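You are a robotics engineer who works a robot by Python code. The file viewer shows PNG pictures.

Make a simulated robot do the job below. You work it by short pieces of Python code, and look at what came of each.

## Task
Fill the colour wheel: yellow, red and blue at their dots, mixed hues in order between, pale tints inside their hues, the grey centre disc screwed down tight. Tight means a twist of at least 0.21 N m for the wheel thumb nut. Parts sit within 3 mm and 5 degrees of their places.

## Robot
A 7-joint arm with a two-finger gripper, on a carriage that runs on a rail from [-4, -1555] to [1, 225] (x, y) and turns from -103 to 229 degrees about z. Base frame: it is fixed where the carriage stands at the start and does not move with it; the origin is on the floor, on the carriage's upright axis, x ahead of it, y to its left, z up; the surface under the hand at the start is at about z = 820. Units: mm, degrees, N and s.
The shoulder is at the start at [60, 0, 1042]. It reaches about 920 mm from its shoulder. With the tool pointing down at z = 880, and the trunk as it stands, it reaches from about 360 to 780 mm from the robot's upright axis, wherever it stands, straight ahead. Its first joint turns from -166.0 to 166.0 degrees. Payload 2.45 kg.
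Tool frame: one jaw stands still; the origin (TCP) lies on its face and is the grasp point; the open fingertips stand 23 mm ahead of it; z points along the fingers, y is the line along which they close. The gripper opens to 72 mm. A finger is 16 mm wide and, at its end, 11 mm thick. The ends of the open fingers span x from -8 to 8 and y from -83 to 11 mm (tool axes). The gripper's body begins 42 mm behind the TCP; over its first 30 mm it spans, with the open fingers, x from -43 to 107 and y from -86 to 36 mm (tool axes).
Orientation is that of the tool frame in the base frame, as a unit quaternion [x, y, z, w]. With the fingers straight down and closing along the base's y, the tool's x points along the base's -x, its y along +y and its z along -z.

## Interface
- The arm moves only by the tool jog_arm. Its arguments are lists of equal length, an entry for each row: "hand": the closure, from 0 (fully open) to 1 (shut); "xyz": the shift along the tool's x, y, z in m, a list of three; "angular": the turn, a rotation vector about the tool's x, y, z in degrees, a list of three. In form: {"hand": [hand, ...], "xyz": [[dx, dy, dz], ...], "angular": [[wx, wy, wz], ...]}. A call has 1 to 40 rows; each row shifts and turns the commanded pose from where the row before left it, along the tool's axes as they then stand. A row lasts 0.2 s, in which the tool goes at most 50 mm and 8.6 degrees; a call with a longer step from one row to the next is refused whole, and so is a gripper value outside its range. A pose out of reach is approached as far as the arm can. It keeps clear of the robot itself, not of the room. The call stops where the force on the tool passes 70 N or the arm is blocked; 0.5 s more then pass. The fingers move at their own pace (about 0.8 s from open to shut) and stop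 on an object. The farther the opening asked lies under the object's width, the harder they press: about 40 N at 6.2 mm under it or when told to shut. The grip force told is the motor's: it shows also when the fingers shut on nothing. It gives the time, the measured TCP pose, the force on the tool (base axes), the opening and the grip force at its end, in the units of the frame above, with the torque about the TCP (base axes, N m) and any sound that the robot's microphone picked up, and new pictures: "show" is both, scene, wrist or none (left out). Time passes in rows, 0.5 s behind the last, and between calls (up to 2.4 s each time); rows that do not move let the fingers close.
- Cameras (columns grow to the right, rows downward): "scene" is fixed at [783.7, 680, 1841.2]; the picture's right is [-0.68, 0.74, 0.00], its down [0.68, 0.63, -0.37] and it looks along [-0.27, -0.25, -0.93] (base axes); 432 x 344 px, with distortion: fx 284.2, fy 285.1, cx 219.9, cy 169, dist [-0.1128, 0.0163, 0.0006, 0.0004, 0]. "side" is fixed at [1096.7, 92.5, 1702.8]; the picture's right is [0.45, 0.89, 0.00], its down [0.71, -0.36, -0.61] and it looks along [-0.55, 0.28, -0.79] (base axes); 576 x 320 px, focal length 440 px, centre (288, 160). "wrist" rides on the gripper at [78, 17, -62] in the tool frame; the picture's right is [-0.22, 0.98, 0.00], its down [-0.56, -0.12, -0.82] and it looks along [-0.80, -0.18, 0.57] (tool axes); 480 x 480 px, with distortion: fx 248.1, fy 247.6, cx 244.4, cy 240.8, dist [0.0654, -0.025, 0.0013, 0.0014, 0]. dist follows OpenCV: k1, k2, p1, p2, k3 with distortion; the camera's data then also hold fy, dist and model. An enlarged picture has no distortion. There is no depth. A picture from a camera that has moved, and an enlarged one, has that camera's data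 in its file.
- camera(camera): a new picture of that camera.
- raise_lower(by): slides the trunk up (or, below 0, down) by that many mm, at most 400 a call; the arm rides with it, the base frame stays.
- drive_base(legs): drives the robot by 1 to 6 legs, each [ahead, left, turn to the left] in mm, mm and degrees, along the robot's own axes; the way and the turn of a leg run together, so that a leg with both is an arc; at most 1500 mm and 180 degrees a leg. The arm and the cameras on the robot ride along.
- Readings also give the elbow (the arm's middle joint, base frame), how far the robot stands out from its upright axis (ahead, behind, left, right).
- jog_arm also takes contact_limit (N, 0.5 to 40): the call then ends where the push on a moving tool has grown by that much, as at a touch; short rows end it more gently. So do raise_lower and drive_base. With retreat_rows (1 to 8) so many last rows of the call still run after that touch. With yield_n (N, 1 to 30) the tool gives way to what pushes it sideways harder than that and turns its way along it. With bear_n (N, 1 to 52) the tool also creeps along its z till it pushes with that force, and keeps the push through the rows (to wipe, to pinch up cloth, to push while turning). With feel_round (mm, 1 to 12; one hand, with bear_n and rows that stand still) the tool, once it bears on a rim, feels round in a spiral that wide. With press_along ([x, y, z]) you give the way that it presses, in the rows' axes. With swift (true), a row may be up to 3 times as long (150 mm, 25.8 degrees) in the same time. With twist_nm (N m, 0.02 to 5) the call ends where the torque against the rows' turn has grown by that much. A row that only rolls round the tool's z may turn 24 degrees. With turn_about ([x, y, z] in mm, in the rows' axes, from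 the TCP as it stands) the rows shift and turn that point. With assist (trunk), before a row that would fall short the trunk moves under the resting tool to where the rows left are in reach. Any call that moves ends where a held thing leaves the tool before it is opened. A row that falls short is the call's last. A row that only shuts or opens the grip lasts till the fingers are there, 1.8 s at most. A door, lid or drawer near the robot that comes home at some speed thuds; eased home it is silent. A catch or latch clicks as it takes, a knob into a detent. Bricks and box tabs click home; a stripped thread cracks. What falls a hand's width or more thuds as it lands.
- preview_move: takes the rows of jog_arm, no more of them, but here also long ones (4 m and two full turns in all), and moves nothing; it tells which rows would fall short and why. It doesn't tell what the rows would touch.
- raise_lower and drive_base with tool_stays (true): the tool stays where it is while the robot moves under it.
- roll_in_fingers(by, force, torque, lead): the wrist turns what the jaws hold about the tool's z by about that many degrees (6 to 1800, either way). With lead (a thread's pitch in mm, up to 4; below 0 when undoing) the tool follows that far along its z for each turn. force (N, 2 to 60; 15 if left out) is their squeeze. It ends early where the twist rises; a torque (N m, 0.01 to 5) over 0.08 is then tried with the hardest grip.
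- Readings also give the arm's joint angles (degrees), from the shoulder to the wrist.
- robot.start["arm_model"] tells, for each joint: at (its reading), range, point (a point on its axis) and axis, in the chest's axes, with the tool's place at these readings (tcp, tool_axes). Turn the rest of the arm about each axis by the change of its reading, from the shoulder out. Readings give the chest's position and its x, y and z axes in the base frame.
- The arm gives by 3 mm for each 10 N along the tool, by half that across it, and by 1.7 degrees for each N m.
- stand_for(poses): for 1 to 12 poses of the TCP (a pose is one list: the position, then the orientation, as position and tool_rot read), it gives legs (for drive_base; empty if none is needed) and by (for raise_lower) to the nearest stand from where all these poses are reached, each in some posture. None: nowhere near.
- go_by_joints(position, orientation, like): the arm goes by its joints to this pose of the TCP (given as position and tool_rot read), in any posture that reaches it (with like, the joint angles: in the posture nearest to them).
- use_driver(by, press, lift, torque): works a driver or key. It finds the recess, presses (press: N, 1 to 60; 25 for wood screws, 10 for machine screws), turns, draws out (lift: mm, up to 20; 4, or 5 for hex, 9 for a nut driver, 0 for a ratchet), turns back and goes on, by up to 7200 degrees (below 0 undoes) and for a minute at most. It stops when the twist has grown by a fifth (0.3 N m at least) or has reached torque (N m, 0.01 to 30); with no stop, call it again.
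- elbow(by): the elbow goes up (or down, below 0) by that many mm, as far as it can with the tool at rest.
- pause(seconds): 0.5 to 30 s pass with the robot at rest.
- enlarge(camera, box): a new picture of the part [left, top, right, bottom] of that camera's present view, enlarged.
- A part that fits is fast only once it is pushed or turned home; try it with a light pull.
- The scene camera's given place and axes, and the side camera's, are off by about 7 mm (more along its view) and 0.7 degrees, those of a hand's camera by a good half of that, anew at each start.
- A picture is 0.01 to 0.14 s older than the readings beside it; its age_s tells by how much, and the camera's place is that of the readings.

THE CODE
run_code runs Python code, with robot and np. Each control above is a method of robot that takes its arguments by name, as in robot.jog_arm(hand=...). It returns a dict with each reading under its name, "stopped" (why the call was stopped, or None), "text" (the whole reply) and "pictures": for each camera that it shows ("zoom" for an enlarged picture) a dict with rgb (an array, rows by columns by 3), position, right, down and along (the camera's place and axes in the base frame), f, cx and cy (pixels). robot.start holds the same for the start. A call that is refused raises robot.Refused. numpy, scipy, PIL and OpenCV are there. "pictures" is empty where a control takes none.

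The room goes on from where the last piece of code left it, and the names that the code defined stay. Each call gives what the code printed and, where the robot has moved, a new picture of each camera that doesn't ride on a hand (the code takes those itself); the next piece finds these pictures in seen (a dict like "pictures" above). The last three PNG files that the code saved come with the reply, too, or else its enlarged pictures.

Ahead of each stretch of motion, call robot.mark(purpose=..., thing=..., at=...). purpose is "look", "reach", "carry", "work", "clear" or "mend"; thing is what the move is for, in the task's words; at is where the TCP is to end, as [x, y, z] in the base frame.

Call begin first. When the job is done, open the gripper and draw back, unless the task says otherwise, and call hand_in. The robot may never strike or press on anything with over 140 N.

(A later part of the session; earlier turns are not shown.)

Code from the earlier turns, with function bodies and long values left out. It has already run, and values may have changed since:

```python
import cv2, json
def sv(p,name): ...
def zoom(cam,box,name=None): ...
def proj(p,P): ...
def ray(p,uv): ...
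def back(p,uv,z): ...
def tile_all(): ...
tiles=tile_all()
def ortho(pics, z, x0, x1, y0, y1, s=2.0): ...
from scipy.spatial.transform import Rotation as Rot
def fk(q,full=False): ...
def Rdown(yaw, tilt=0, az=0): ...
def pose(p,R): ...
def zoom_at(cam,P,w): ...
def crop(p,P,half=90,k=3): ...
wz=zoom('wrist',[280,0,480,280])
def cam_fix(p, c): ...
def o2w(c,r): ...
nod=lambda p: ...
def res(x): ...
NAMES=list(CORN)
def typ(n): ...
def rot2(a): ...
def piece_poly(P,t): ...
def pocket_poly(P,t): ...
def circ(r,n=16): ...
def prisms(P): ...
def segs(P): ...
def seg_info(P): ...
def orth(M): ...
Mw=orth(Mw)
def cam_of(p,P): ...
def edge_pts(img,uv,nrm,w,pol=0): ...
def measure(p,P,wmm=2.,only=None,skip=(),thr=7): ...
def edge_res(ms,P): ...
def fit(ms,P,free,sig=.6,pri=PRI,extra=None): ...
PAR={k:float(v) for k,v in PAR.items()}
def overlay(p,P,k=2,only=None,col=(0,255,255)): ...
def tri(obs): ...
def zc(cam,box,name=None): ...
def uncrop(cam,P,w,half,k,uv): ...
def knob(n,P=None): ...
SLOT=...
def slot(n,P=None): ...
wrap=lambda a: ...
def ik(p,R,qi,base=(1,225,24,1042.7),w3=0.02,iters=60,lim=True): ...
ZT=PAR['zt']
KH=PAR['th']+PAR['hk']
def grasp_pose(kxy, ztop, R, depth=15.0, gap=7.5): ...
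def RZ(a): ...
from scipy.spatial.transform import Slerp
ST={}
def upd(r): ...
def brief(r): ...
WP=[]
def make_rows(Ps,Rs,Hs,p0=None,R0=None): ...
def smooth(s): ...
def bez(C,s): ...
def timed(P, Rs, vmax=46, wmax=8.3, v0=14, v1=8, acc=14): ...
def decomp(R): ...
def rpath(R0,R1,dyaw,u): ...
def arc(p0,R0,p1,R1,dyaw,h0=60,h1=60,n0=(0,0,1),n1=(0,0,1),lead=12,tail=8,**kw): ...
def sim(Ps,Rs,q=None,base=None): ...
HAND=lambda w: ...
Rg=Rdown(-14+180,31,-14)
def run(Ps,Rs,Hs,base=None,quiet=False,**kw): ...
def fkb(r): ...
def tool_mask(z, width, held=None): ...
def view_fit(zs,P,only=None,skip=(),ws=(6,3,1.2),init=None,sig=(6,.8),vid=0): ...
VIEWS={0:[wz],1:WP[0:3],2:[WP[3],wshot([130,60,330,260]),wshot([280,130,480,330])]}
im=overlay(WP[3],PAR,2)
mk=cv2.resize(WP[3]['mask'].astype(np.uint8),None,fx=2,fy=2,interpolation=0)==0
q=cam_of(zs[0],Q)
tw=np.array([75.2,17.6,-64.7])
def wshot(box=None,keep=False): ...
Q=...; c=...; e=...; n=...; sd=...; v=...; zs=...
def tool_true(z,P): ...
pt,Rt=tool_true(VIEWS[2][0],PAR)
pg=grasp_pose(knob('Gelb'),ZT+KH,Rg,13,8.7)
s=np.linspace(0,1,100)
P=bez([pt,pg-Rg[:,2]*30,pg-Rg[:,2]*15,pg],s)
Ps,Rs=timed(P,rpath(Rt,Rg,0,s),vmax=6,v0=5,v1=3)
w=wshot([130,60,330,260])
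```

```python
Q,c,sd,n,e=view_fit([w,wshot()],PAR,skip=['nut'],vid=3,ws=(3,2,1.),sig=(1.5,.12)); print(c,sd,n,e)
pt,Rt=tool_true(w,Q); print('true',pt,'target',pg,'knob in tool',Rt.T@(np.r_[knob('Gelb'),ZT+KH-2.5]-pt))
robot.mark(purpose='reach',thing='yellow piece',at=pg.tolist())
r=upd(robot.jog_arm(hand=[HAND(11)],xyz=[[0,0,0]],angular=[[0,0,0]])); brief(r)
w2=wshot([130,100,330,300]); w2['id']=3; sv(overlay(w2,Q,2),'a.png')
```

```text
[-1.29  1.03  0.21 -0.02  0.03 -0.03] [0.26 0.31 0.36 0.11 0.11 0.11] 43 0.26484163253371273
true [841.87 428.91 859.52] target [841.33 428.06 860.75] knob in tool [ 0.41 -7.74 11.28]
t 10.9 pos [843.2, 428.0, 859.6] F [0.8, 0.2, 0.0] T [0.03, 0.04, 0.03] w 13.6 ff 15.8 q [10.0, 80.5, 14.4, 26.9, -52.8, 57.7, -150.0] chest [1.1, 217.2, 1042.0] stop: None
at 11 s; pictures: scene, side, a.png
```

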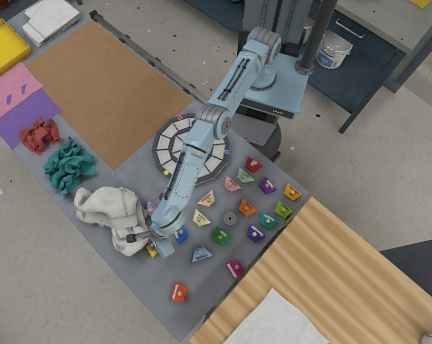

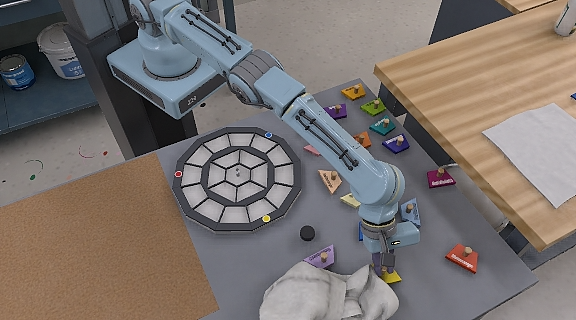

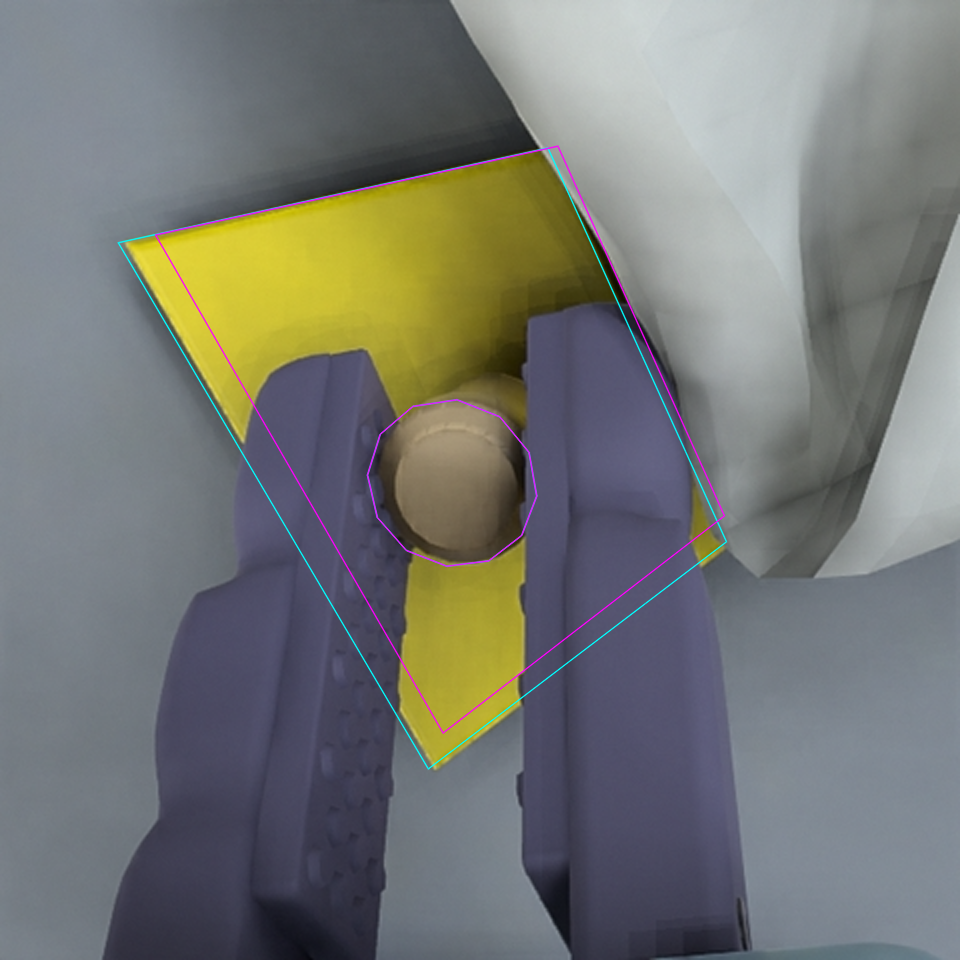

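```python
for n in NAMES+['disc','nut']:
    for k in('z','rx','ry'): PAR[f'{n}.{k}']=0.
PAR.update({'disc.a':0.,'nut.a':0.,'a5':150.7,'rdot':8.6,'adot':141.5,'nut.b':14.})
def body_T(n,P):
    # body frame: origin at the bottom centre, +x outward
    R=Rot.from_rotvec(np.radians([P[n+'.rx'],P[n+'.ry'],0])).as_matrix()@RZ(P[n+'.a'])
    return np.array([P[n+'.x'],P[n+'.y'],P['zt']+P[n+'.z']]),R
def set_body(n,P,p,R):
    z=R[:,2]; ax=np.cross([0,0,1],z); sn=np.linalg.norm(ax); tv=ax/max(sn,1e-12)*np.arctan2(sn,z[2]); R0=Rot.from_rotvec(-tv).as_matrix()@R
    P[n+'.x'],P[n+'.y'],P[n+'.z']=float(p[0]),float(p[1]),float(p[2]-P['zt']); P[n+'.rx'],P[n+'.ry']=map(float,np.degrees(tv[:2])); P[n+'.a']=float(np.degrees(np.arctan2(R0[1,0],R0[0,0])))
def lift(pl,z): return np.c_[pl,np.full(len(pl),z)]
def shape(k,P):
    # top polygon, bottom polygon (3D), kind
    c=np.array([P['wx'],P['wy']]); zf=P['zt']+P['hf']
    if k=='pC':
        a=np.radians(P['wa']+30+60*np.arange(6)); pl=np.c_[np.cos(a),np.sin(a)]*P['a0']/np.cos(np.pi/6)+c; return lift(pl,zf),lift(pl,zf-P['dp']),1
    if k=='frame':
        a=np.radians(P['wa']+15+30*np.arange(12)); pl=np.c_[np.cos(a),np.sin(a)]*P['a5']/np.cos(np.pi/12)+c; return lift(pl,zf),lift(pl,zf-P['dp']),3
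    if k[:3]=='dot':
        pl=circ(P['rdot'],12)+c+rot2(P['wa']+120*int(k[3]))@[P['adot'],0]; return lift(pl,zf+.1),lift(pl,zf+.1),4
    if k[0]=='p':
        t=k[1]; pl=pocket_poly(P,t)@rot2(P['wa']+int(k[2:])*(30 if t=='H' else 60)).T+c; return lift(pl,zf),lift(pl,zf-P['dp']),1
    if k[0]=='k':
        n=k[1:]; p,R=body_T(n,P); pl=circ(P['rk'],12)+[P[typ(n)+'.k'],0]; zk=P['th']+P['hk']-1.2; return lift(pl,zk)@R.T+p,lift(pl,zk-4)@R.T+p,2
    p,R=body_T(k,P)
    if k in('disc','nut'): pl=circ(P[k+'.r'],20); return lift(pl,P[k+'.h'])@R.T+p,lift(pl,P.get(k+'.b',0))@R.T+p,0
    pl=piece_poly(P,typ(k)); return lift(pl,P['th'])@R.T+p,lift(pl,0)@R.T+p,0
POCK={n:'p'+typ(n)+str(SLOT[n]//(30 if typ(n)=='H' else 60)) for n in NAMES}
PLACED=[]
def all_keys(): return [POCK[n] for n in NAMES if n not in PLACED]+['pC','frame','dot0','dot1','dot2']+NAMES+['k'+n for n in NAMES]+['disc','nut']
def occluders(P,g=1.2):
    O={}
    for k in NAMES+['k'+n for n in NAMES]+['disc','nut']:
        T,B,h=shape(k,P); up=np.cross(T[1]-T[0],T[2]-T[1]); up/=np.linalg.norm(up)
        if h==2: T=T+up*1.2; B=T-up*(P['hk']-.5)
        if k=='nut': B=T-up*P['nut.h']
        e=np.roll(T,-1,0)-T; N=np.cross(e,up); N/=np.linalg.norm(N,axis=1)[:,None]
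        O[k]=(np.vstack([N,up,-up]),np.r_[(N*T).sum(1)+g,up@T[0]+g*.5,-up@B[0]+g*.5])
    return O
def hidden(X,C,O,own):
    hid=np.zeros(len(X),bool); D=C-X
    for k,(N,d) in O.items():
        if k in own: continue
        num=d[None]-X@N.T; den=D@N.T
        with np.errstate(divide='ignore',invalid='ignore'): t=num/den
        lo=np.where(den<0,t,0).max(1).clip(0); hi=np.where(den>0,t,1).min(1); hid|=lo<hi
    return hid
def obj_segs(keys,P):
    A=[];B=[]
    for k in keys:
        T,Bo,h=shape(k,P); A+=[T,Bo]; B+=[np.roll(T,-1,0),np.roll(Bo,-1,0)]
    return np.vstack(A),np.vstack(B)
def measure(p,P,wmm=2.,keys=None,thr=6,O=None,bottom=True):
    keys=keys or all_keys(); q=cam_of(p,P); img=p['rgb'].astype(np.float32); H,W=img.shape[:2]; C=q['position']; O=O or occluders(P); S=[]
    zf=P['zt']+P['hf']
    for k in keys:
        T,Bo,h=shape(k,P); m=len(T); up=np.cross(T[1]-T[0],T[2]-T[1]); up/=np.linalg.norm(up)
        if (T.mean(0)-C)@q['along']<30: continue
        for top,pl in((1,T),(0,Bo)):
            for i in range(m):
                a,b=pl[i],pl[(i+1)%m]; e=b-a; L=np.linalg.norm(e); n3=np.cross(e/L,up); v=C-(a+b)/2; f=v@n3/np.linalg.norm(v)
                if h==2 and (not top or f>.04): continue
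                if h==1 and (f>0)!=bool(top): continue
                if h==0 and ((f>0)==bool(top) or (not top and not bottom)): continue
                if h==0 and not top and a[2]<zf and k in PLACED: continue
                if h==3 and (not top or f>0): continue
                if h==4 and not top: continue
                ts=np.array([.5]) if L<12 else np.linspace(4,L-4,max(2,int((L-8)/3.5)))/L
                for t in ts: S.append((k,i+(0 if top else m),h,top,a+t*e,e/L,n3))
    if not S: return None
    X=np.array([s[4] for s in S]); E=np.array([s[5] for s in S]); N3=np.array([s[6] for s in S]); hs=np.array([s[2] for s in S]); ks=np.array([s[0] for s in S])
    dep=(X-C)@q['along']; uv=proj(q,X); t2=proj(q,X+E*.5)-uv; t2/=np.linalg.norm(t2,axis=1)[:,None]; nr=np.c_[t2[:,1],-t2[:,0]]
    nr*=np.sign(((proj(q,X+N3*.5)-uv)*nr).sum(1))[:,None]
    ok=(dep>30)&(np.linalg.norm(X-C,axis=1)<1.65*dep)&(uv[:,0]>6)&(uv[:,0]<W-7)&(uv[:,1]>6)&(uv[:,1]<H-7)
    if 'mask' in p: ok&=p['mask'][np.nan_to_num(uv[:,1]).clip(0,H-1).astype(int),np.nan_to_num(uv[:,0]).clip(0,W-1).astype(int)]
    out=[]
    for k in dict.fromkeys(ks[ok]):
        I=np.where(ok&(ks==k))[0]; I=I[~hidden(X[I],C,O,(k,k[1:]) if k[0]=='k' else (k,))]
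        if not len(I): continue
        w=float(np.clip(wmm*q['f']/np.linalg.norm(X[I[0]]-C),1.5,16)); h=hs[I[0]]
        m,st=edge_pts(img,uv[I],nr[I],w,{1:-1,3:1,4:-1}.get(h,0))
        for i,mm,s_ in zip(I,m,st):
            if s_>(thr*1.5 if h==1 else thr*.5 if h==3 else thr): out.append((str(k),S[i][1],mm[0],mm[1],1. if(S[i][3] or h==1) else .5))
    if not out: return None
    c={k:v for k,v in p.items() if k!='rgb'}; c.update(position=np.zeros(3),right=np.array([1.,0,0]),down=np.array([0,1.,0]),along=np.array([0,0,1.]))
    A=np.array([o[1:] for o in out],float)
    return dict(k=np.array([o[0] for o in out]),i=A[:,0].astype(int),n=ray(c,A[:,1:3]),uv=A[:,1:3],w=A[:,3],p=p)
def edge_res(ms,P):
    keys=list(dict.fromkeys(k for m in ms for k in m.setdefault('ks',list(dict.fromkeys(m['k'].tolist()))))); A=[];B=[];off={};o=0
    for k in keys:
        T,Bo,h=shape(k,P); A+=[T,Bo]; B+=[np.roll(T,-1,0),np.roll(Bo,-1,0)]; off[k]=o; o+=2*len(T)
    A=np.vstack(A);B=np.vstack(B);R=[]
    for m in ms:
        if m.get('sig')!=keys: m['sig']=keys; m['j']=np.array([off[k] for k in m['k']])+m['i']
        q=cam_of(m['p'],P); M=np.c_[q['right'],q['down'],q['along']]
        a=(A[m['j']]-q['position'])@M; b=(B[m['j']]-q['position'])@M; l=np.cross(a,b); l/=np.linalg.norm(l[:,:2],axis=1)[:,None]
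        R.append((l*m['n']).sum(1)*q['f']*m['w'])
    return R
def overlay(p,P,k=2,keys=None,ms=None):
    q=cam_of(p,P); im=cv2.resize(p['rgb'],None,fx=k,fy=k,interpolation=cv2.INTER_CUBIC)
    for n in keys or all_keys():
        T,Bo,h=shape(n,P)
        for pl,col in((Bo,(255,0,255)),(T,(0,255,255))):
            if h>=2 and pl is Bo: continue
            X=np.vstack([np.linspace(pl[i],pl[(i+1)%len(pl)],5) for i in range(len(pl))]); d=X-q['position']
            if ((d@q['along'])<.55*np.linalg.norm(d,axis=1)).any(): continue
            uv=(proj(q,X)+.5)*k-.5
            if np.abs(uv).max()<6000: cv2.polylines(im,[(uv*16).astype(np.int32)],False,col,1,cv2.LINE_AA,4)
    for m in ms or []:
        if m['p'] is p:
            for u in m['uv']: cv2.circle(im,tuple(((u+.5)*k-.5).round().astype(int)),2,(255,255,0),-1)
    return im
def solve(zs,P,pri,ws=(3,1.8,1.),keys=None,extra=None,sig=.7,**kw):
    Q=dict(P)
    for k in pri: Q.setdefault(k,pri[k][0])
    for wmm in ws:
        O=occluders(Q); ms=[m for m in (measure(z,Q,wmm,keys,O=O,**kw) for z in zs) if m]
        Q,sd=fit(ms,Q,list(pri),sig=sig*max(1,wmm),pri=pri,extra=extra)
    return {k:float(v) for k,v in Q.items()},sd,ms
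# frame outline and dots from the first tiles
Q,sd,ms=solve(tiles['side']+tiles['scene'],PAR,{'a5':(150.7,3),'rdot':(8.6,2),'adot':(141.5,3),'nut.r':(16,2),'nut.b':(14,4)},keys=['frame','dot0','dot1','dot2','nut'],ws=(2,1))
print({k:(round(Q[k],2),round(sd[k],2)) for k in sd}); PAR.update({k:Q[k] for k in sd})
# piece in the hand
V3={k:v for k,v in zip([f'v3.{i}' for i in range(6)],c)}; PAR.update(V3)
n='Gelb'; pri={n+'.x':(PAR[n+'.x'],1),n+'.y':(PAR[n+'.y'],1),n+'.a':(PAR[n+'.a'],2)}
Q,sd,ms=solve([w2],PAR,pri,keys=[n,'k'+n],ws=(1.5,.8)); print({k:(round(Q[k],2),round(PAR[k],2),round(sd[k],2)) for k in sd})
sv(overlay(w2,Q,2,ms=ms),'a.png')
```

```text
{'a5': (151.86, np.float64(0.05)), 'rdot': (8.66, np.float64(0.1)), 'adot': (142.45, np.float64(0.14)), 'nut.r': (15.84, np.float64(0.17)), 'nut.b': (12.05, np.float64(0.78))}
{'Gelb.x': (849.4, 849.55, np.float64(0.09)), 'Gelb.y': (438.29, 438.9, np.float64(0.2)), 'Gelb.a': (92.02, 91.87, np.float64(0.35))}
at 11 s; pictures: a.png
```

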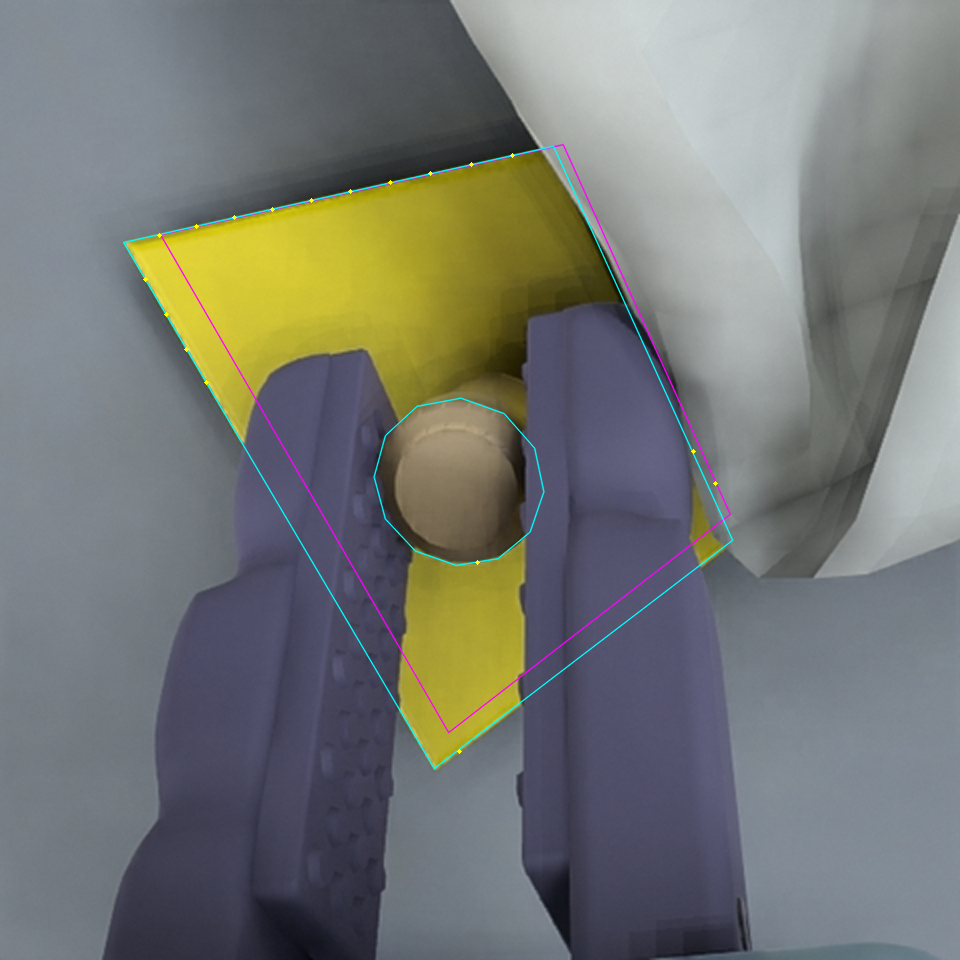

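```python
def tool_mask(z,width,held=None):
    q=dict(z); q['position']=tw; q['right'],q['down'],q['along']=Mw.T
    H,W=z['rgb'].shape[:2]; m=np.ones((H,W),np.uint8)
    def box(x0,x1,y0,y1,z0,z1):
        X=np.array([[x,y,zz] for x in np.linspace(x0,x1,3) for y in np.linspace(y0,y1,5) for zz in np.linspace(z0,z1,5)]); X=X[(X-tw)@Mw[:,2]>15]
        uv=proj(q,X); cv2.fillConvexPoly(m,cv2.convexHull(uv.clip(-5000,5000).astype(np.int32)),0)
    box(-8.5,8.5,-1,12.3,0,24); box(-9.5,9.5,-1,13,-45,3); box(-8.5,8.5,-width-12.5,-width+1,0,24); box(-10,10,-width-16,-width+1,-45,3)
    X=np.array([[18,y,-40.] for y in np.linspace(-90,33,12)])
    uv=proj(q,X); poly=np.vstack([uv,[[uv[-1,0]+.35*(H-uv[-1,1]),H+10],[uv[0,0]-3000,H+10],[uv[0,0]-3000,uv[0,1]]]])
    cv2.fillPoly(m,[poly.clip(-5000,5000).astype(np.int32)],0)
    return m.astype(bool)
PAR.update({k:Q[k] for k in sd})
pt,Rt=tool_true(w2,PAR)
HOLD={}
def set_hold(n,pt,Rt,P):
    p,R=body_T(n,P); HOLD.update(n=n,p=Rt.T@(p-pt),R=Rt.T@R)
def tool_for(p,R): Rt=R@HOLD['R'].T; return p-Rt@HOLD['p'],Rt
def slot_T(n,dz=0.):
    c,a,_=slot(n); return np.r_[c,PAR['zt']+PAR['hf']-PAR['dp']+dz],RZ(a)
set_hold('Gelb',pt,Rt,PAR); print(HOLD)
p1,R1=tool_for(*slot_T('Gelb',12))
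s=np.linspace(0,1,400); P=bez([pt,pt+[-6,8,50],pt+[-25,25,115],p1+[30,30,95],p1+[0,0,40],p1],s)
L=np.r_[0,np.cumsum(np.linalg.norm(np.diff(P,axis=0),axis=1))]; x=np.clip((L-55)/(L[-1]-65),0,1)
Ps,Rs=timed(P,rpath(Rt,R1,-88,.75*x+.25*smooth(x)),v0=8); Qs,E=sim(Ps,Rs)
print(np.c_[Ps,np.array([p+R@HOLD['p'] for p,R in zip(Ps,Rs)]),Qs,E].round(0))
print(robot.preview_move(**make_rows(Ps,Rs,[HAND(11)]*len(Ps),pt,Rt))['text'])
```

```text
{'n': 'Gelb', 'p': array([-15.77, -10.87,  36.22]), 'R': array([[-0.23, -0.83,  0.51],
       [-0.96,  0.27,  0.  ],
       [-0.14, -0.49, -0.86]])}
[[ 840.  431.  873.  847.  440.  834.   10.   77.   13.   33.  -51.   56. -148.    0.]
 [ 830.  432.  898.  838.  442.  859.   10.   72.   11.   39.  -50.   54. -146.    0.]
 [ 808.  425.  923.  816.  433.  884.    9.   65.    8.   50.  -50.   52. -137.    0.]
 [ 783.  412.  937.  793.  420.  898.    7.   60.    4.   58.  -50.   52. -127.    0.]
 [ 761.  399.  945.  771.  405.  906.    6.   57.    1.   64.  -50.   53. -119.    0.]
 [ 739.  386.  950.  750.  390.  910.    4.   54.   -2.   68.  -50.   55. -112.    0.]
 [ 718.  372.  952.  730.  375.  913.    3.   52.   -4.   72.  -50.   57. -105.    0.]
 [ 698.  358.  952.  710.  360.  913.    2.   51.   -6.   76.  -49.   59.  -99.    0.]
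 [ 678.  344.  951.  690.  344.  912.    2.   50.   -7.   79.  -49.   62.  -93.    0.]
 [ 658.  330.  947.  670.  328.  908.    2.   49.   -8.   82.  -49.   64.  -88.    0.]
 [ 638.  314.  941.  649.  311.  902.    3.   48.   -8.   85.  -48.   65.  -82.    0.]
 [ 618.  299.  931.  629.  294.  892.    3.   47.   -9.   88.  -47.   66.  -76.    0.]
 [ 600.  284.  914.  610.  278.  875.    5.   48.   -9.   91.  -45.   66.  -70.    0.]
 [ 592.  278.  897.  601.  270.  857.    6.   49.   -8.   92.  -44.   65.  -66.    0.]
 [ 591.  276.  885.  600.  269.  846.    6.   50.   -8.   92.  -45.   64.  -64.    0.]]
every row is in reach
at 11 s; pictures: scene, side
```

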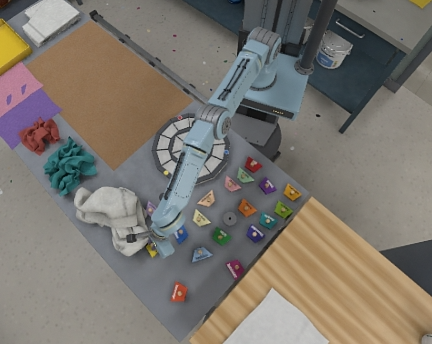

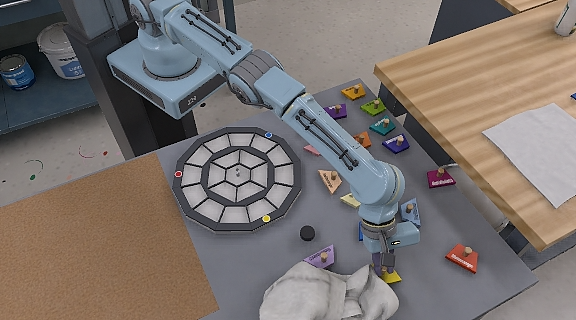

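```python
P=bez([pt,pt+[-4,14,50],pt+[-15,55,130],p1+[30,30,95],p1+[0,0,40],p1],s)
L=np.r_[0,np.cumsum(np.linalg.norm(np.diff(P,axis=0),axis=1))]; x=np.clip((L-55)/(L[-1]-65),0,1)
Ps,Rs=timed(P,rpath(Rt,R1,-88,.75*x+.25*smooth(x)),v0=8); print(np.array([p+R@HOLD['p'] for p,R in zip(Ps,Rs)])[:6].round(0))
robot.mark(purpose='carry',thing='yellow piece',at=tool_for(*slot_T('Gelb',0))[0].tolist())
r=run(Ps,Rs,[HAND(11)]*len(Ps),base=(pt,Rt))
VID=[4]
def look_held(n,boxes=([0,0,240,240],[240,0,480,240],[130,90,350,310],[0,150,200,350],[280,200,480,400]),save=True):
    # camera pose from the wheel, then the held piece against it
    global PAR
    VID[0]+=1; v=VID[0]; zs=[wshot(list(b)) for b in boxes]
    for z in zs: z['id']=v
    Q=dict(PAR); pri={f'v{v}.{i}':(0.,1.5 if i<3 else .12) for i in range(6)}; Q.update({k:0. for k in pri})
    ref=[k for k in all_keys() if k not in(n,'k'+n,'nut') and k[0]!='k']
    for it in range(2):
        pt,Rt=tool_true(zs[0],Q); set_body(n,Q,pt+Rt@HOLD['p'],Rt@HOLD['R'])
        Q,sd,ms=solve(zs,Q,pri,keys=ref,ws=(3,1.8) if it==0 else (.9,))
    pt,Rt=tool_true(zs[0],Q); set_body(n,Q,pt+Rt@HOLD['p'],Rt@HOLD['R']); Q0=dict(Q)
    sg={'x':1,'y':1,'z':.25,'a':2,'rx':.5,'ry':.5}
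    if n in('disc','nut'): sg.pop('a')
    pr2={f'{n}.{k}':(Q[f'{n}.{k}'],s_) for k,s_ in sg.items()}
    Q,sd2,ms2=solve(zs,Q,pr2,keys=[n],ws=(1.5,.7))
    print('view',np.array([Q[k] for k in pri]),'sd',np.array(list(sd.values()))[:3],'n',sum(len(m['i']) for m in ms),'med',np.median(abs(np.concatenate(edge_res(ms,Q)))).round(2),
      '| in-hand change',np.array([Q[k]-Q0[k] for k in pr2]),'sd',np.array(list(sd2.values())),'n',sum(len(m['i']) for m in ms2))
    PAR=Q; VIEWS[v]=zs; set_hold(n,pt,Rt,PAR)
    if save: sv(overlay(zs[2],PAR,2,ms=ms+ms2),'a.png')
    return pt,Rt
pt,Rt=look_held('Gelb'); pb,Rb=body_T('Gelb',PAR); ps,Rs_=slot_T('Gelb'); print('piece - slot',pb-ps,Rot.from_matrix(Rb@Rs_.T).as_rotvec(degrees=True),'tool true-cmd',pt-p1)
sv(overlay(VIEWS[5][1],PAR,2),'b.png')
```

```text
[[848. 442. 834.]
 [841. 448. 859.]
 [820. 444. 887.]
 [796. 432. 903.]
 [773. 416. 911.]
 [752. 400. 916.]]
t 14.5 pos [592.9, 275.5, 883.1] F [-0.9, 0.5, -0.3] T [0.02, 0.0, -0.03] w 13.6 ff 16.1 q [5.7, 51.2, -8.4, 90.5, -44.1, 64.6, -64.5] chest [1.2, 217.3, 1042.1] stop: None 
   err [ 2.28 -0.87 -1.62] [-0.05 -0.29 -0.46]
view [-0.17  0.74  0.06 -0.13 -0.08 -0.01] sd [0.17 0.13 0.07] n 426 med 0.1 | in-hand change [-0.03  0.05  0.05  0.    0.05 -0.05] sd [0.15 0.1  0.23 0.27 0.47 0.49] n 48
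piece - slot [ 2.37 -0.56 10.56] [-0.21 -0.37 -0.51] tool true-cmd [ 2.24 -0.34 -1.59]
at 15 s; pictures: scene, side, a.png, b.png
```

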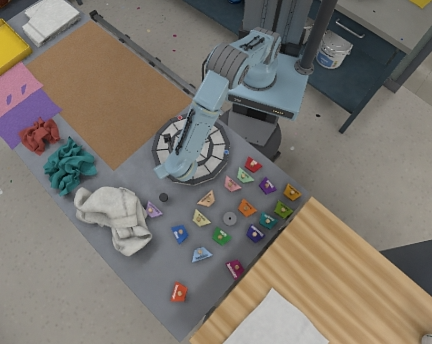

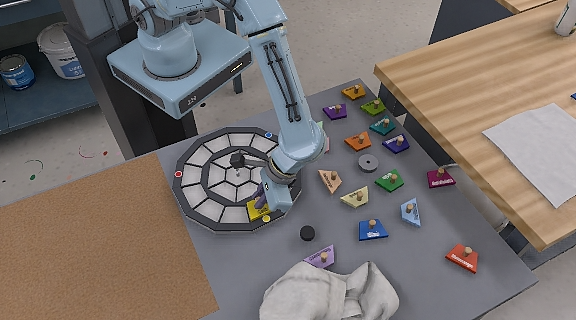

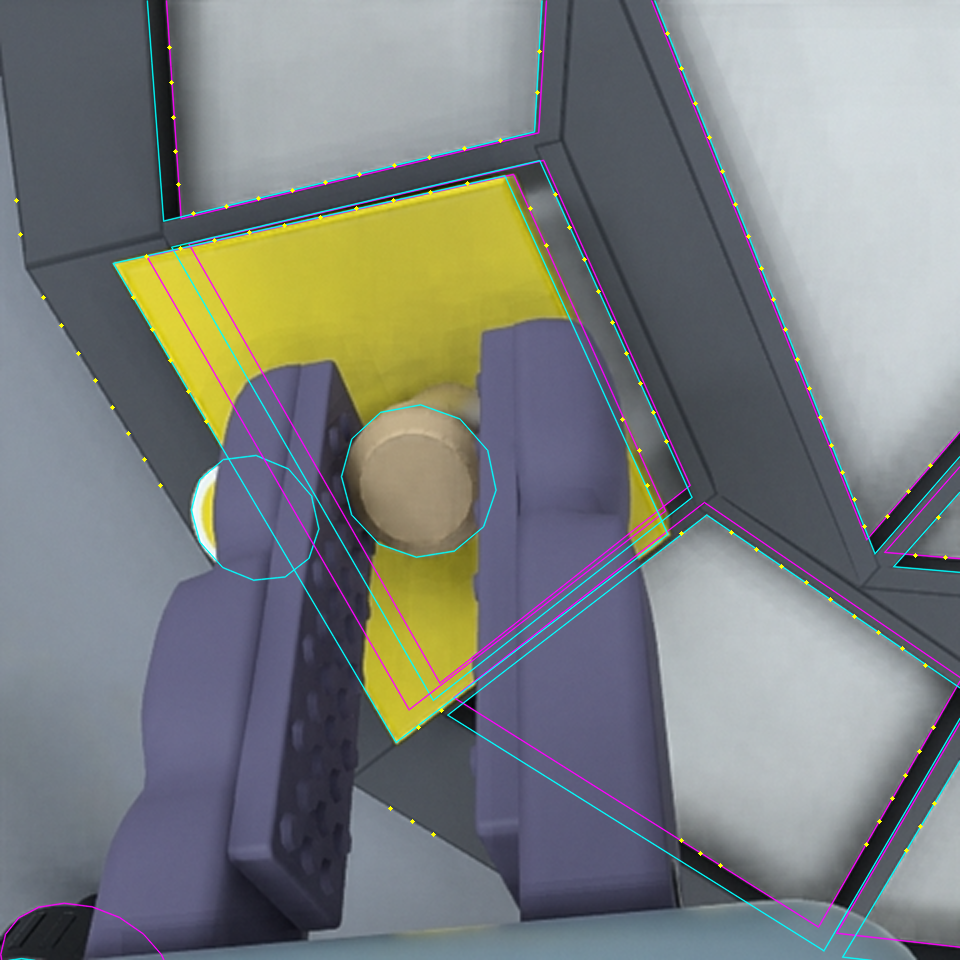

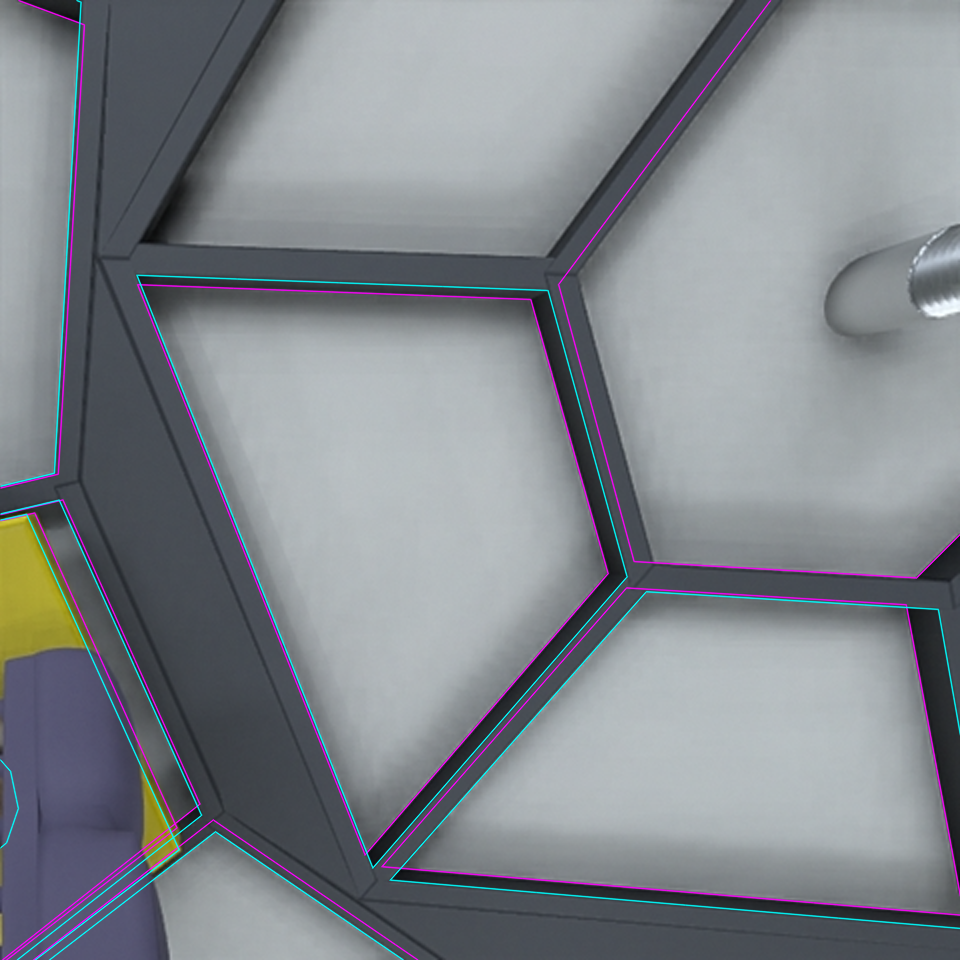

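```python
def rel(n):
    pb,Rb=body_T(n,PAR); ps,Rs_=slot_T(n); d=pb-ps; a=Rot.from_matrix(Rb@Rs_.T).as_rotvec(degrees=True); print(n,'piece - slot',d,a); return d,a
print(ST['r']['text'])
p2,R2=tool_for(*slot_T('Gelb',7.5))
u=np.array([.6,1.]); Ps=[pt+(p2-pt)*x for x in u]; Rs=Slerp([0,1],Rot.from_matrix([Rt,R2]))(u).as_matrix()
p_before=ST['p'].copy(); print('delta',p2-pt)
r=run(Ps,Rs,[HAND(11)]*2,base=(pt,Rt)); print('moved',ST['p']-p_before)
pt,Rt=look_held('Gelb'); rel('Gelb')
```

```text
time_s: 14.5
position: [592.9, 275.5, 883.1]
tool_rot: [-0.602, 0.752, -0.168, -0.207]
contact_force: [-0.9, 0.5, -0.3]
torque: [0.02, 0.0, -0.03]
width: 13.6
finger_force: 16.1
joint angles: [5.7, 51.2, -8.4, 90.5, -44.1, 64.6, -64.5]
elbow: [378.7, 339.0, 1272.0]
joints allow a turn about the tool's z of: [350.0, -120.0]
trunk travel left (down, up): [-525.0, 65.0]
robot x, y, heading: [3.3, 218.7, 23.8]
stands out: [680.0, 912.0, 248.0, 1863.0]
chest position: [1.2, 217.3, 1042.1]
chest axes: [[0.9161, 0.4011, -0.0001], [-0.4011, 0.9161, 0.0], [0.0001, 0.0, 1.0]]
delta [-2.18  0.33 -2.97]
t 15.2 pos [591.5, 274.6, 881.7] F [-0.6, 0.5, 0.1] T [-0.02, 0.01, -0.02] w 13.6 ff 16.2 q [5.9, 51.2, -8.1, 90.9, -44.0, 64.2, -64.8] chest [1.1, 217.2, 1042.1] stop: None 
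   err [ 0.82 -1.75  1.54] [ 0.24  0.08 -0.06]
moved [-1.4 -0.9 -1.4]
view [-0.6   1.78 -0.1  -0.1  -0.05  0.01] sd [0.17 0.13 0.07] n 426 med 0.1 | in-hand change [-0.05  0.01  0.09  0.02  0.03 -0.05] sd [0.15 0.09 0.22 0.27 0.47 0.49] n 50
Gelb piece - slot [ 0.21 -0.03  8.97] [ 0.18 -0.02  0.01]
at 15 s; pictures: scene, side, a.png
```

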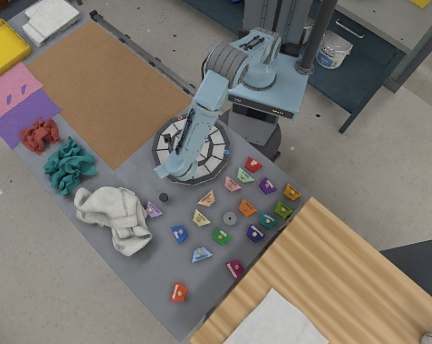

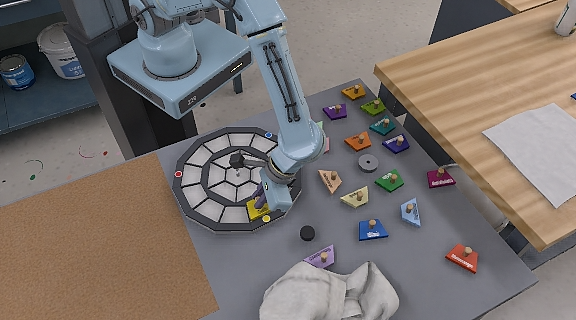

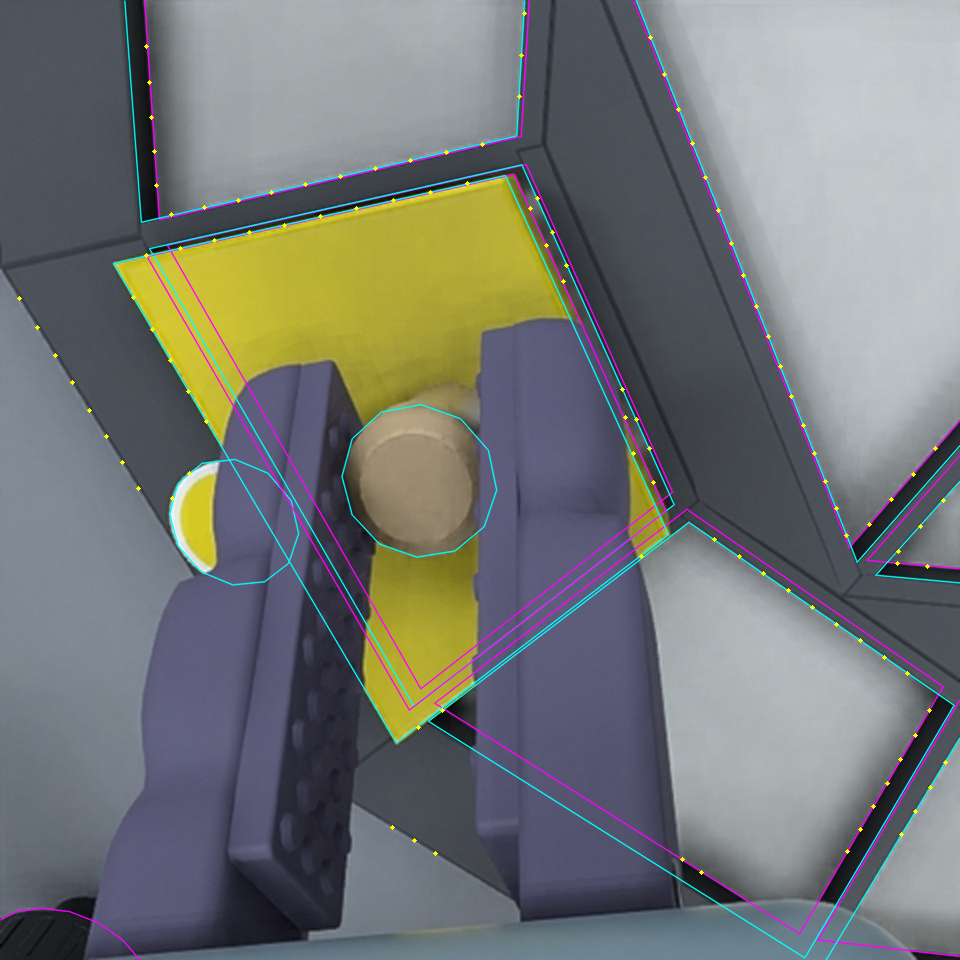

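```python
def seat_rows(n,pt,Rt,over=.3):
    p2,R2=tool_for(*slot_T(n,-over)); dz=pt[2]-p2[2]; k=max(3,int(np.ceil(dz/2.2))); u=np.linspace(0,1,k+1)[1:]; u=1-(1-u)**1.35
    ul=np.clip(np.arange(1,k+1)/1.,0,1)
    Ps=[np.r_[pt[:2]+(p2-pt)[:2]*a,pt[2]-dz*b] for a,b in zip(ul,u)]; Rs=Slerp([0,1],Rot.from_matrix([Rt,R2]))(ul).as_matrix()
    return Ps,Rs
Ps,Rs=seat_rows('Gelb',pt,Rt); print(np.array(Ps))
r=run(Ps,Rs,[HAND(11)]*len(Ps),base=(pt,Rt),contact_limit=4)
pt,Rt=look_held('Gelb'); rel('Gelb')
```

```text
[[590.77 276.37 879.16]
 [590.77 276.37 876.94]
 [590.77 276.37 874.98]
 [590.77 276.37 873.34]
 [590.77 276.37 872.28]]
t 16.4 pos [590.0, 275.0, 877.7] F [1.0, -0.3, 0.9] T [-0.02, -0.01, 0.01] w 13.6 ff 16.3 q [5.8, 51.4, -8.1, 91.1, -44.0, 63.7, -64.3] chest [1.1, 217.2, 1042.1] stop: stopped in row 4: the force on the tool changed by as much as was asked; the commanded pose now lies on the row's line, as far along as the tool got 
   err [-0.77 -1.37  5.42] [ 0.11 -0.07  0.16]
view [ 0.02  1.56  0.7  -0.11 -0.08 -0.02] sd [0.17 0.12 0.07] n 401 med 0.11 | in-hand change [-0.32  0.45  0.04 -0.15  0.13 -0.02] sd [0.14 0.1  0.23 0.29 0.47 0.5 ] n 47
Gelb piece - slot [-0.86  0.56  5.84] [ 0.27 -0.14 -0.12]
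at 16 s; pictures: scene, side, a.png
```

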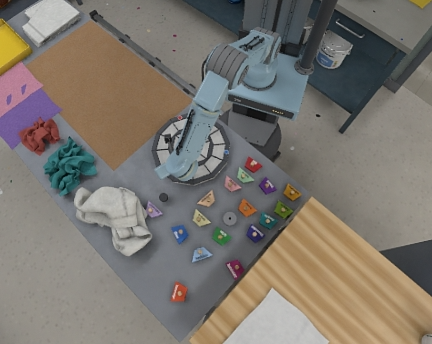

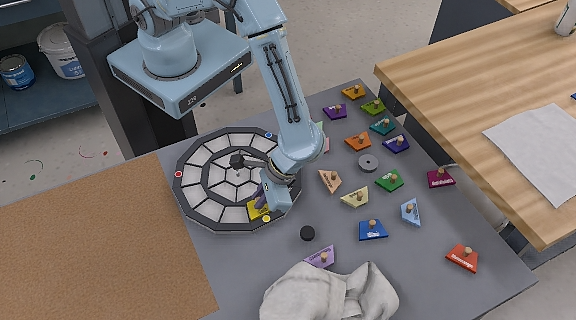

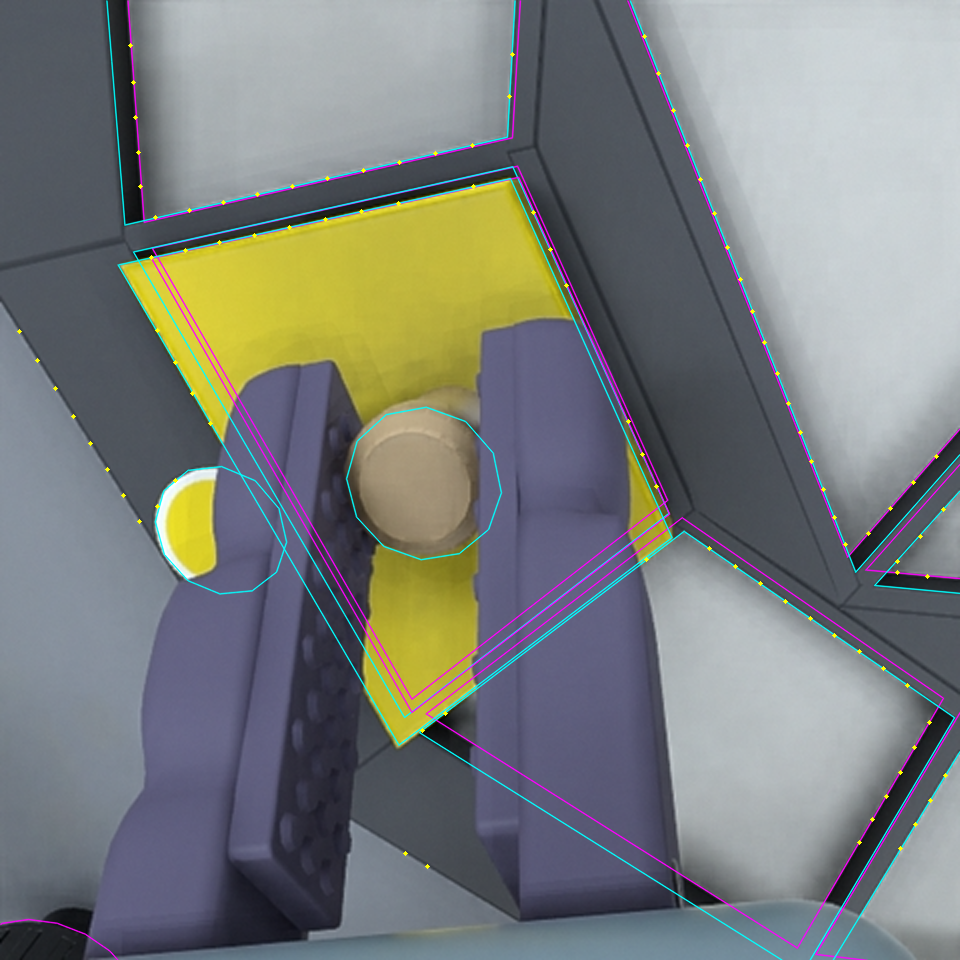

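```python
def fshot(cam,P,w=None):
    z=zoom_at(cam,P,w or (96 if cam=='side' else 72)); z['cam']=cam; return z
fs=fshot('side',[600,269,845]); sv(overlay(fs,PAR,2,keys=['Gelb','pH0']),'a.png'); sv(cv2.resize(fs['rgb'],None,fx=2,fy=2,interpolation=cv2.INTER_CUBIC),'b.png')
z=wshot([150,110,310,270]); sv(cv2.resize(z['rgb'],None,fx=2,fy=2,interpolation=cv2.INTER_CUBIC),'c.png')
pri={k:(PAR[k],1.) for k in['a0','a1','a2','a3','a4','wh','dp','a5']}
for v in(5,6,7): pri.update({f'v{v}.{i}':(0.,1.5 if i<3 else .12) for i in range(6)})
Q,sd,ms=solve(VIEWS[5]+VIEWS[6]+VIEWS[7]+VIEWS[1],PAR,pri,keys=[k for k in all_keys() if k[0]=='p' and k!='pH0']+['frame'],ws=(.8,))
print({k:(round(Q[k],2),round(PAR[k],2),round(sd[k],2)) for k in sd if k[0]!='v'})
```

```text
{'a0': (28.41, 28.39, np.float64(0.04)), 'a1': (31.45, 31.47, np.float64(0.04)), 'a2': (70.3, 70.3, np.float64(0.04)), 'a3': (88.32, 88.37, np.float64(0.05)), 'a4': (133.15, 133.16, np.float64(0.06)), 'wh': (1.51, 1.53, np.float64(0.02)), 'dp': (5.7, 5.68, np.float64(0.08)), 'a5': (151.71, 151.86, np.float64(0.08))}
at 16 s; pictures: a.png, b.png, c.png
```

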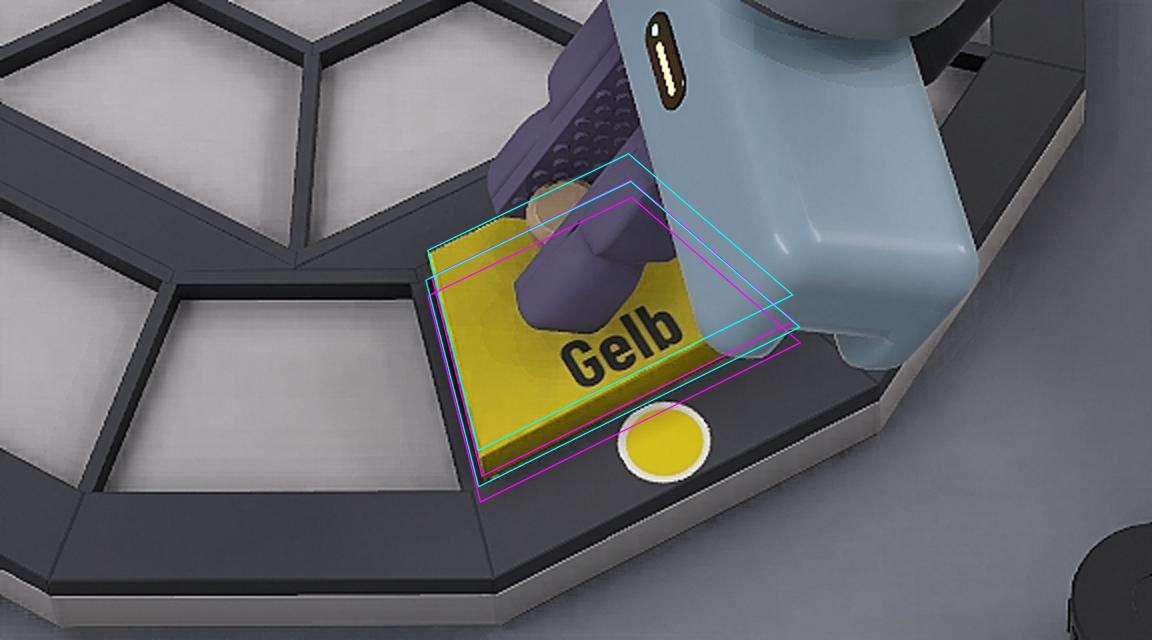

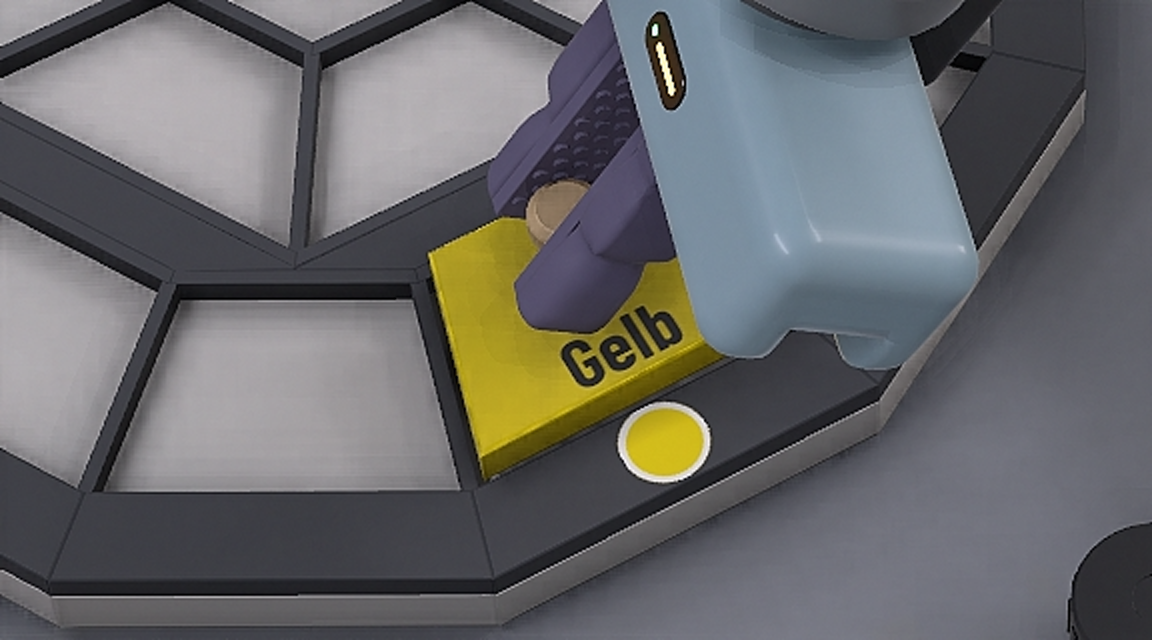

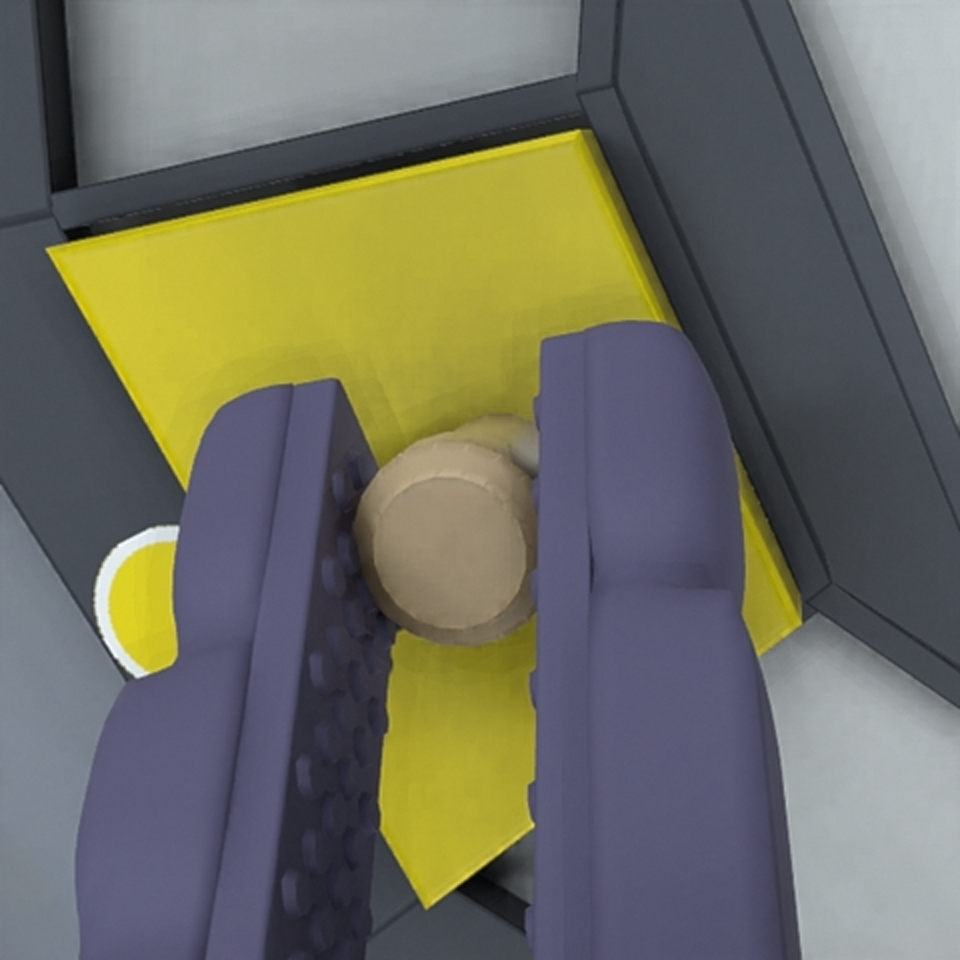

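```python
PAR.update({k:Q[k] for k in sd if k[0]!='v'})
def look_held(n,boxes=([0,0,240,240],[240,0,480,240],[130,90,350,310],[0,150,200,350],[280,200,480,400]),save=True,tilt=1.5):
    global PAR
    VID[0]+=1; v=VID[0]; zs=[wshot(list(b)) for b in boxes]
    for z in zs: z['id']=v
    Q=dict(PAR); pri={f'v{v}.{i}':(0.,1.5 if i<3 else .12) for i in range(6)}; Q.update({k:0. for k in pri})
    ref=[k for k in all_keys() if k not in(n,'k'+n,'nut') and k[0]!='k']
    for it in range(2):
        pt,Rt=tool_true(zs[0],Q); set_body(n,Q,pt+Rt@HOLD['p'],Rt@HOLD['R'])
        Q,sd,ms=solve(zs,Q,pri,keys=ref,ws=(3,1.8) if it==0 else (.9,))
    pt,Rt=tool_true(zs[0],Q); set_body(n,Q,pt+Rt@HOLD['p'],Rt@HOLD['R']); Q0=dict(Q)
    sg={'x':1.5,'y':1.5,'z':.6,'a':2,'rx':tilt,'ry':tilt}
    if n in('disc','nut'): sg.pop('a'); ex=None
    else:
        hd=np.array([PAR[typ(n)+'.k'],0,KH-2.5]); head=lambda P_:(lambda p,R:p+R@hd)(*body_T(n,P_)); h0=head(Q0)
        ex=lambda P_:(Rt.T@(head(P_)-h0))/[.35,.2,.25]      # the head stays between the pads
    pr2={f'{n}.{k}':(Q[f'{n}.{k}'],s_) for k,s_ in sg.items()}
    Q,sd2,ms2=solve(zs,Q,pr2,keys=[n],ws=(1.5,.7),extra=ex)
    print('view',np.array([Q[k] for k in pri]),'sd',np.array(list(sd.values()))[:3],'n',sum(len(m['i']) for m in ms),'med',np.median(abs(np.concatenate(edge_res(ms,Q)))).round(2),
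      '| in-hand change',np.array([Q[k]-Q0[k] for k in pr2]),'sd',np.array(list(sd2.values())),'n',sum(len(m['i']) for m in ms2))
    PAR=Q; VIEWS[v]=zs; set_hold(n,pt,Rt,PAR)
    if save: sv(overlay(zs[2],PAR,2,ms=ms+ms2),'a.png')
    return pt,Rt
p2,R2=tool_for(*slot_T('Gelb',6.2)); print('delta',p2-pt); pt_b=pt.copy()
r=run([p2],[R2],[HAND(11)],base=(pt,Rt))
pt,Rt=look_held('Gelb'); rel('Gelb'); print('moved',pt-pt_b)
```

```text
delta [ 0.91 -0.4   0.33]
t 17.0 pos [591.3, 276.9, 879.2] F [-0.4, -0.5, -0.1] T [0.01, 0.02, 0.0] w 13.6 ff 15.3 q [5.7, 51.6, -8.2, 90.7, -44.2, 64.5, -64.7] chest [1.1, 217.2, 1042.1] stop: None 
   err [0.24 0.93 0.49] [0.01 0.2  0.01]
view [-0.86  0.74 -0.08 -0.17 -0.01 -0.03] sd [0.17 0.13 0.06] n 400 med 0.08 | in-hand change [ 0.1  -0.26  0.11 -0.18 -0.21 -0.27] sd [0.14 0.13 0.23 0.26 0.65 0.46] n 49
Gelb piece - slot [-0.68  1.04  6.61] [-0.3  -0.02 -0.29]
moved [0.32 0.98 0.66]
at 17 s; pictures: scene, side, a.png
```

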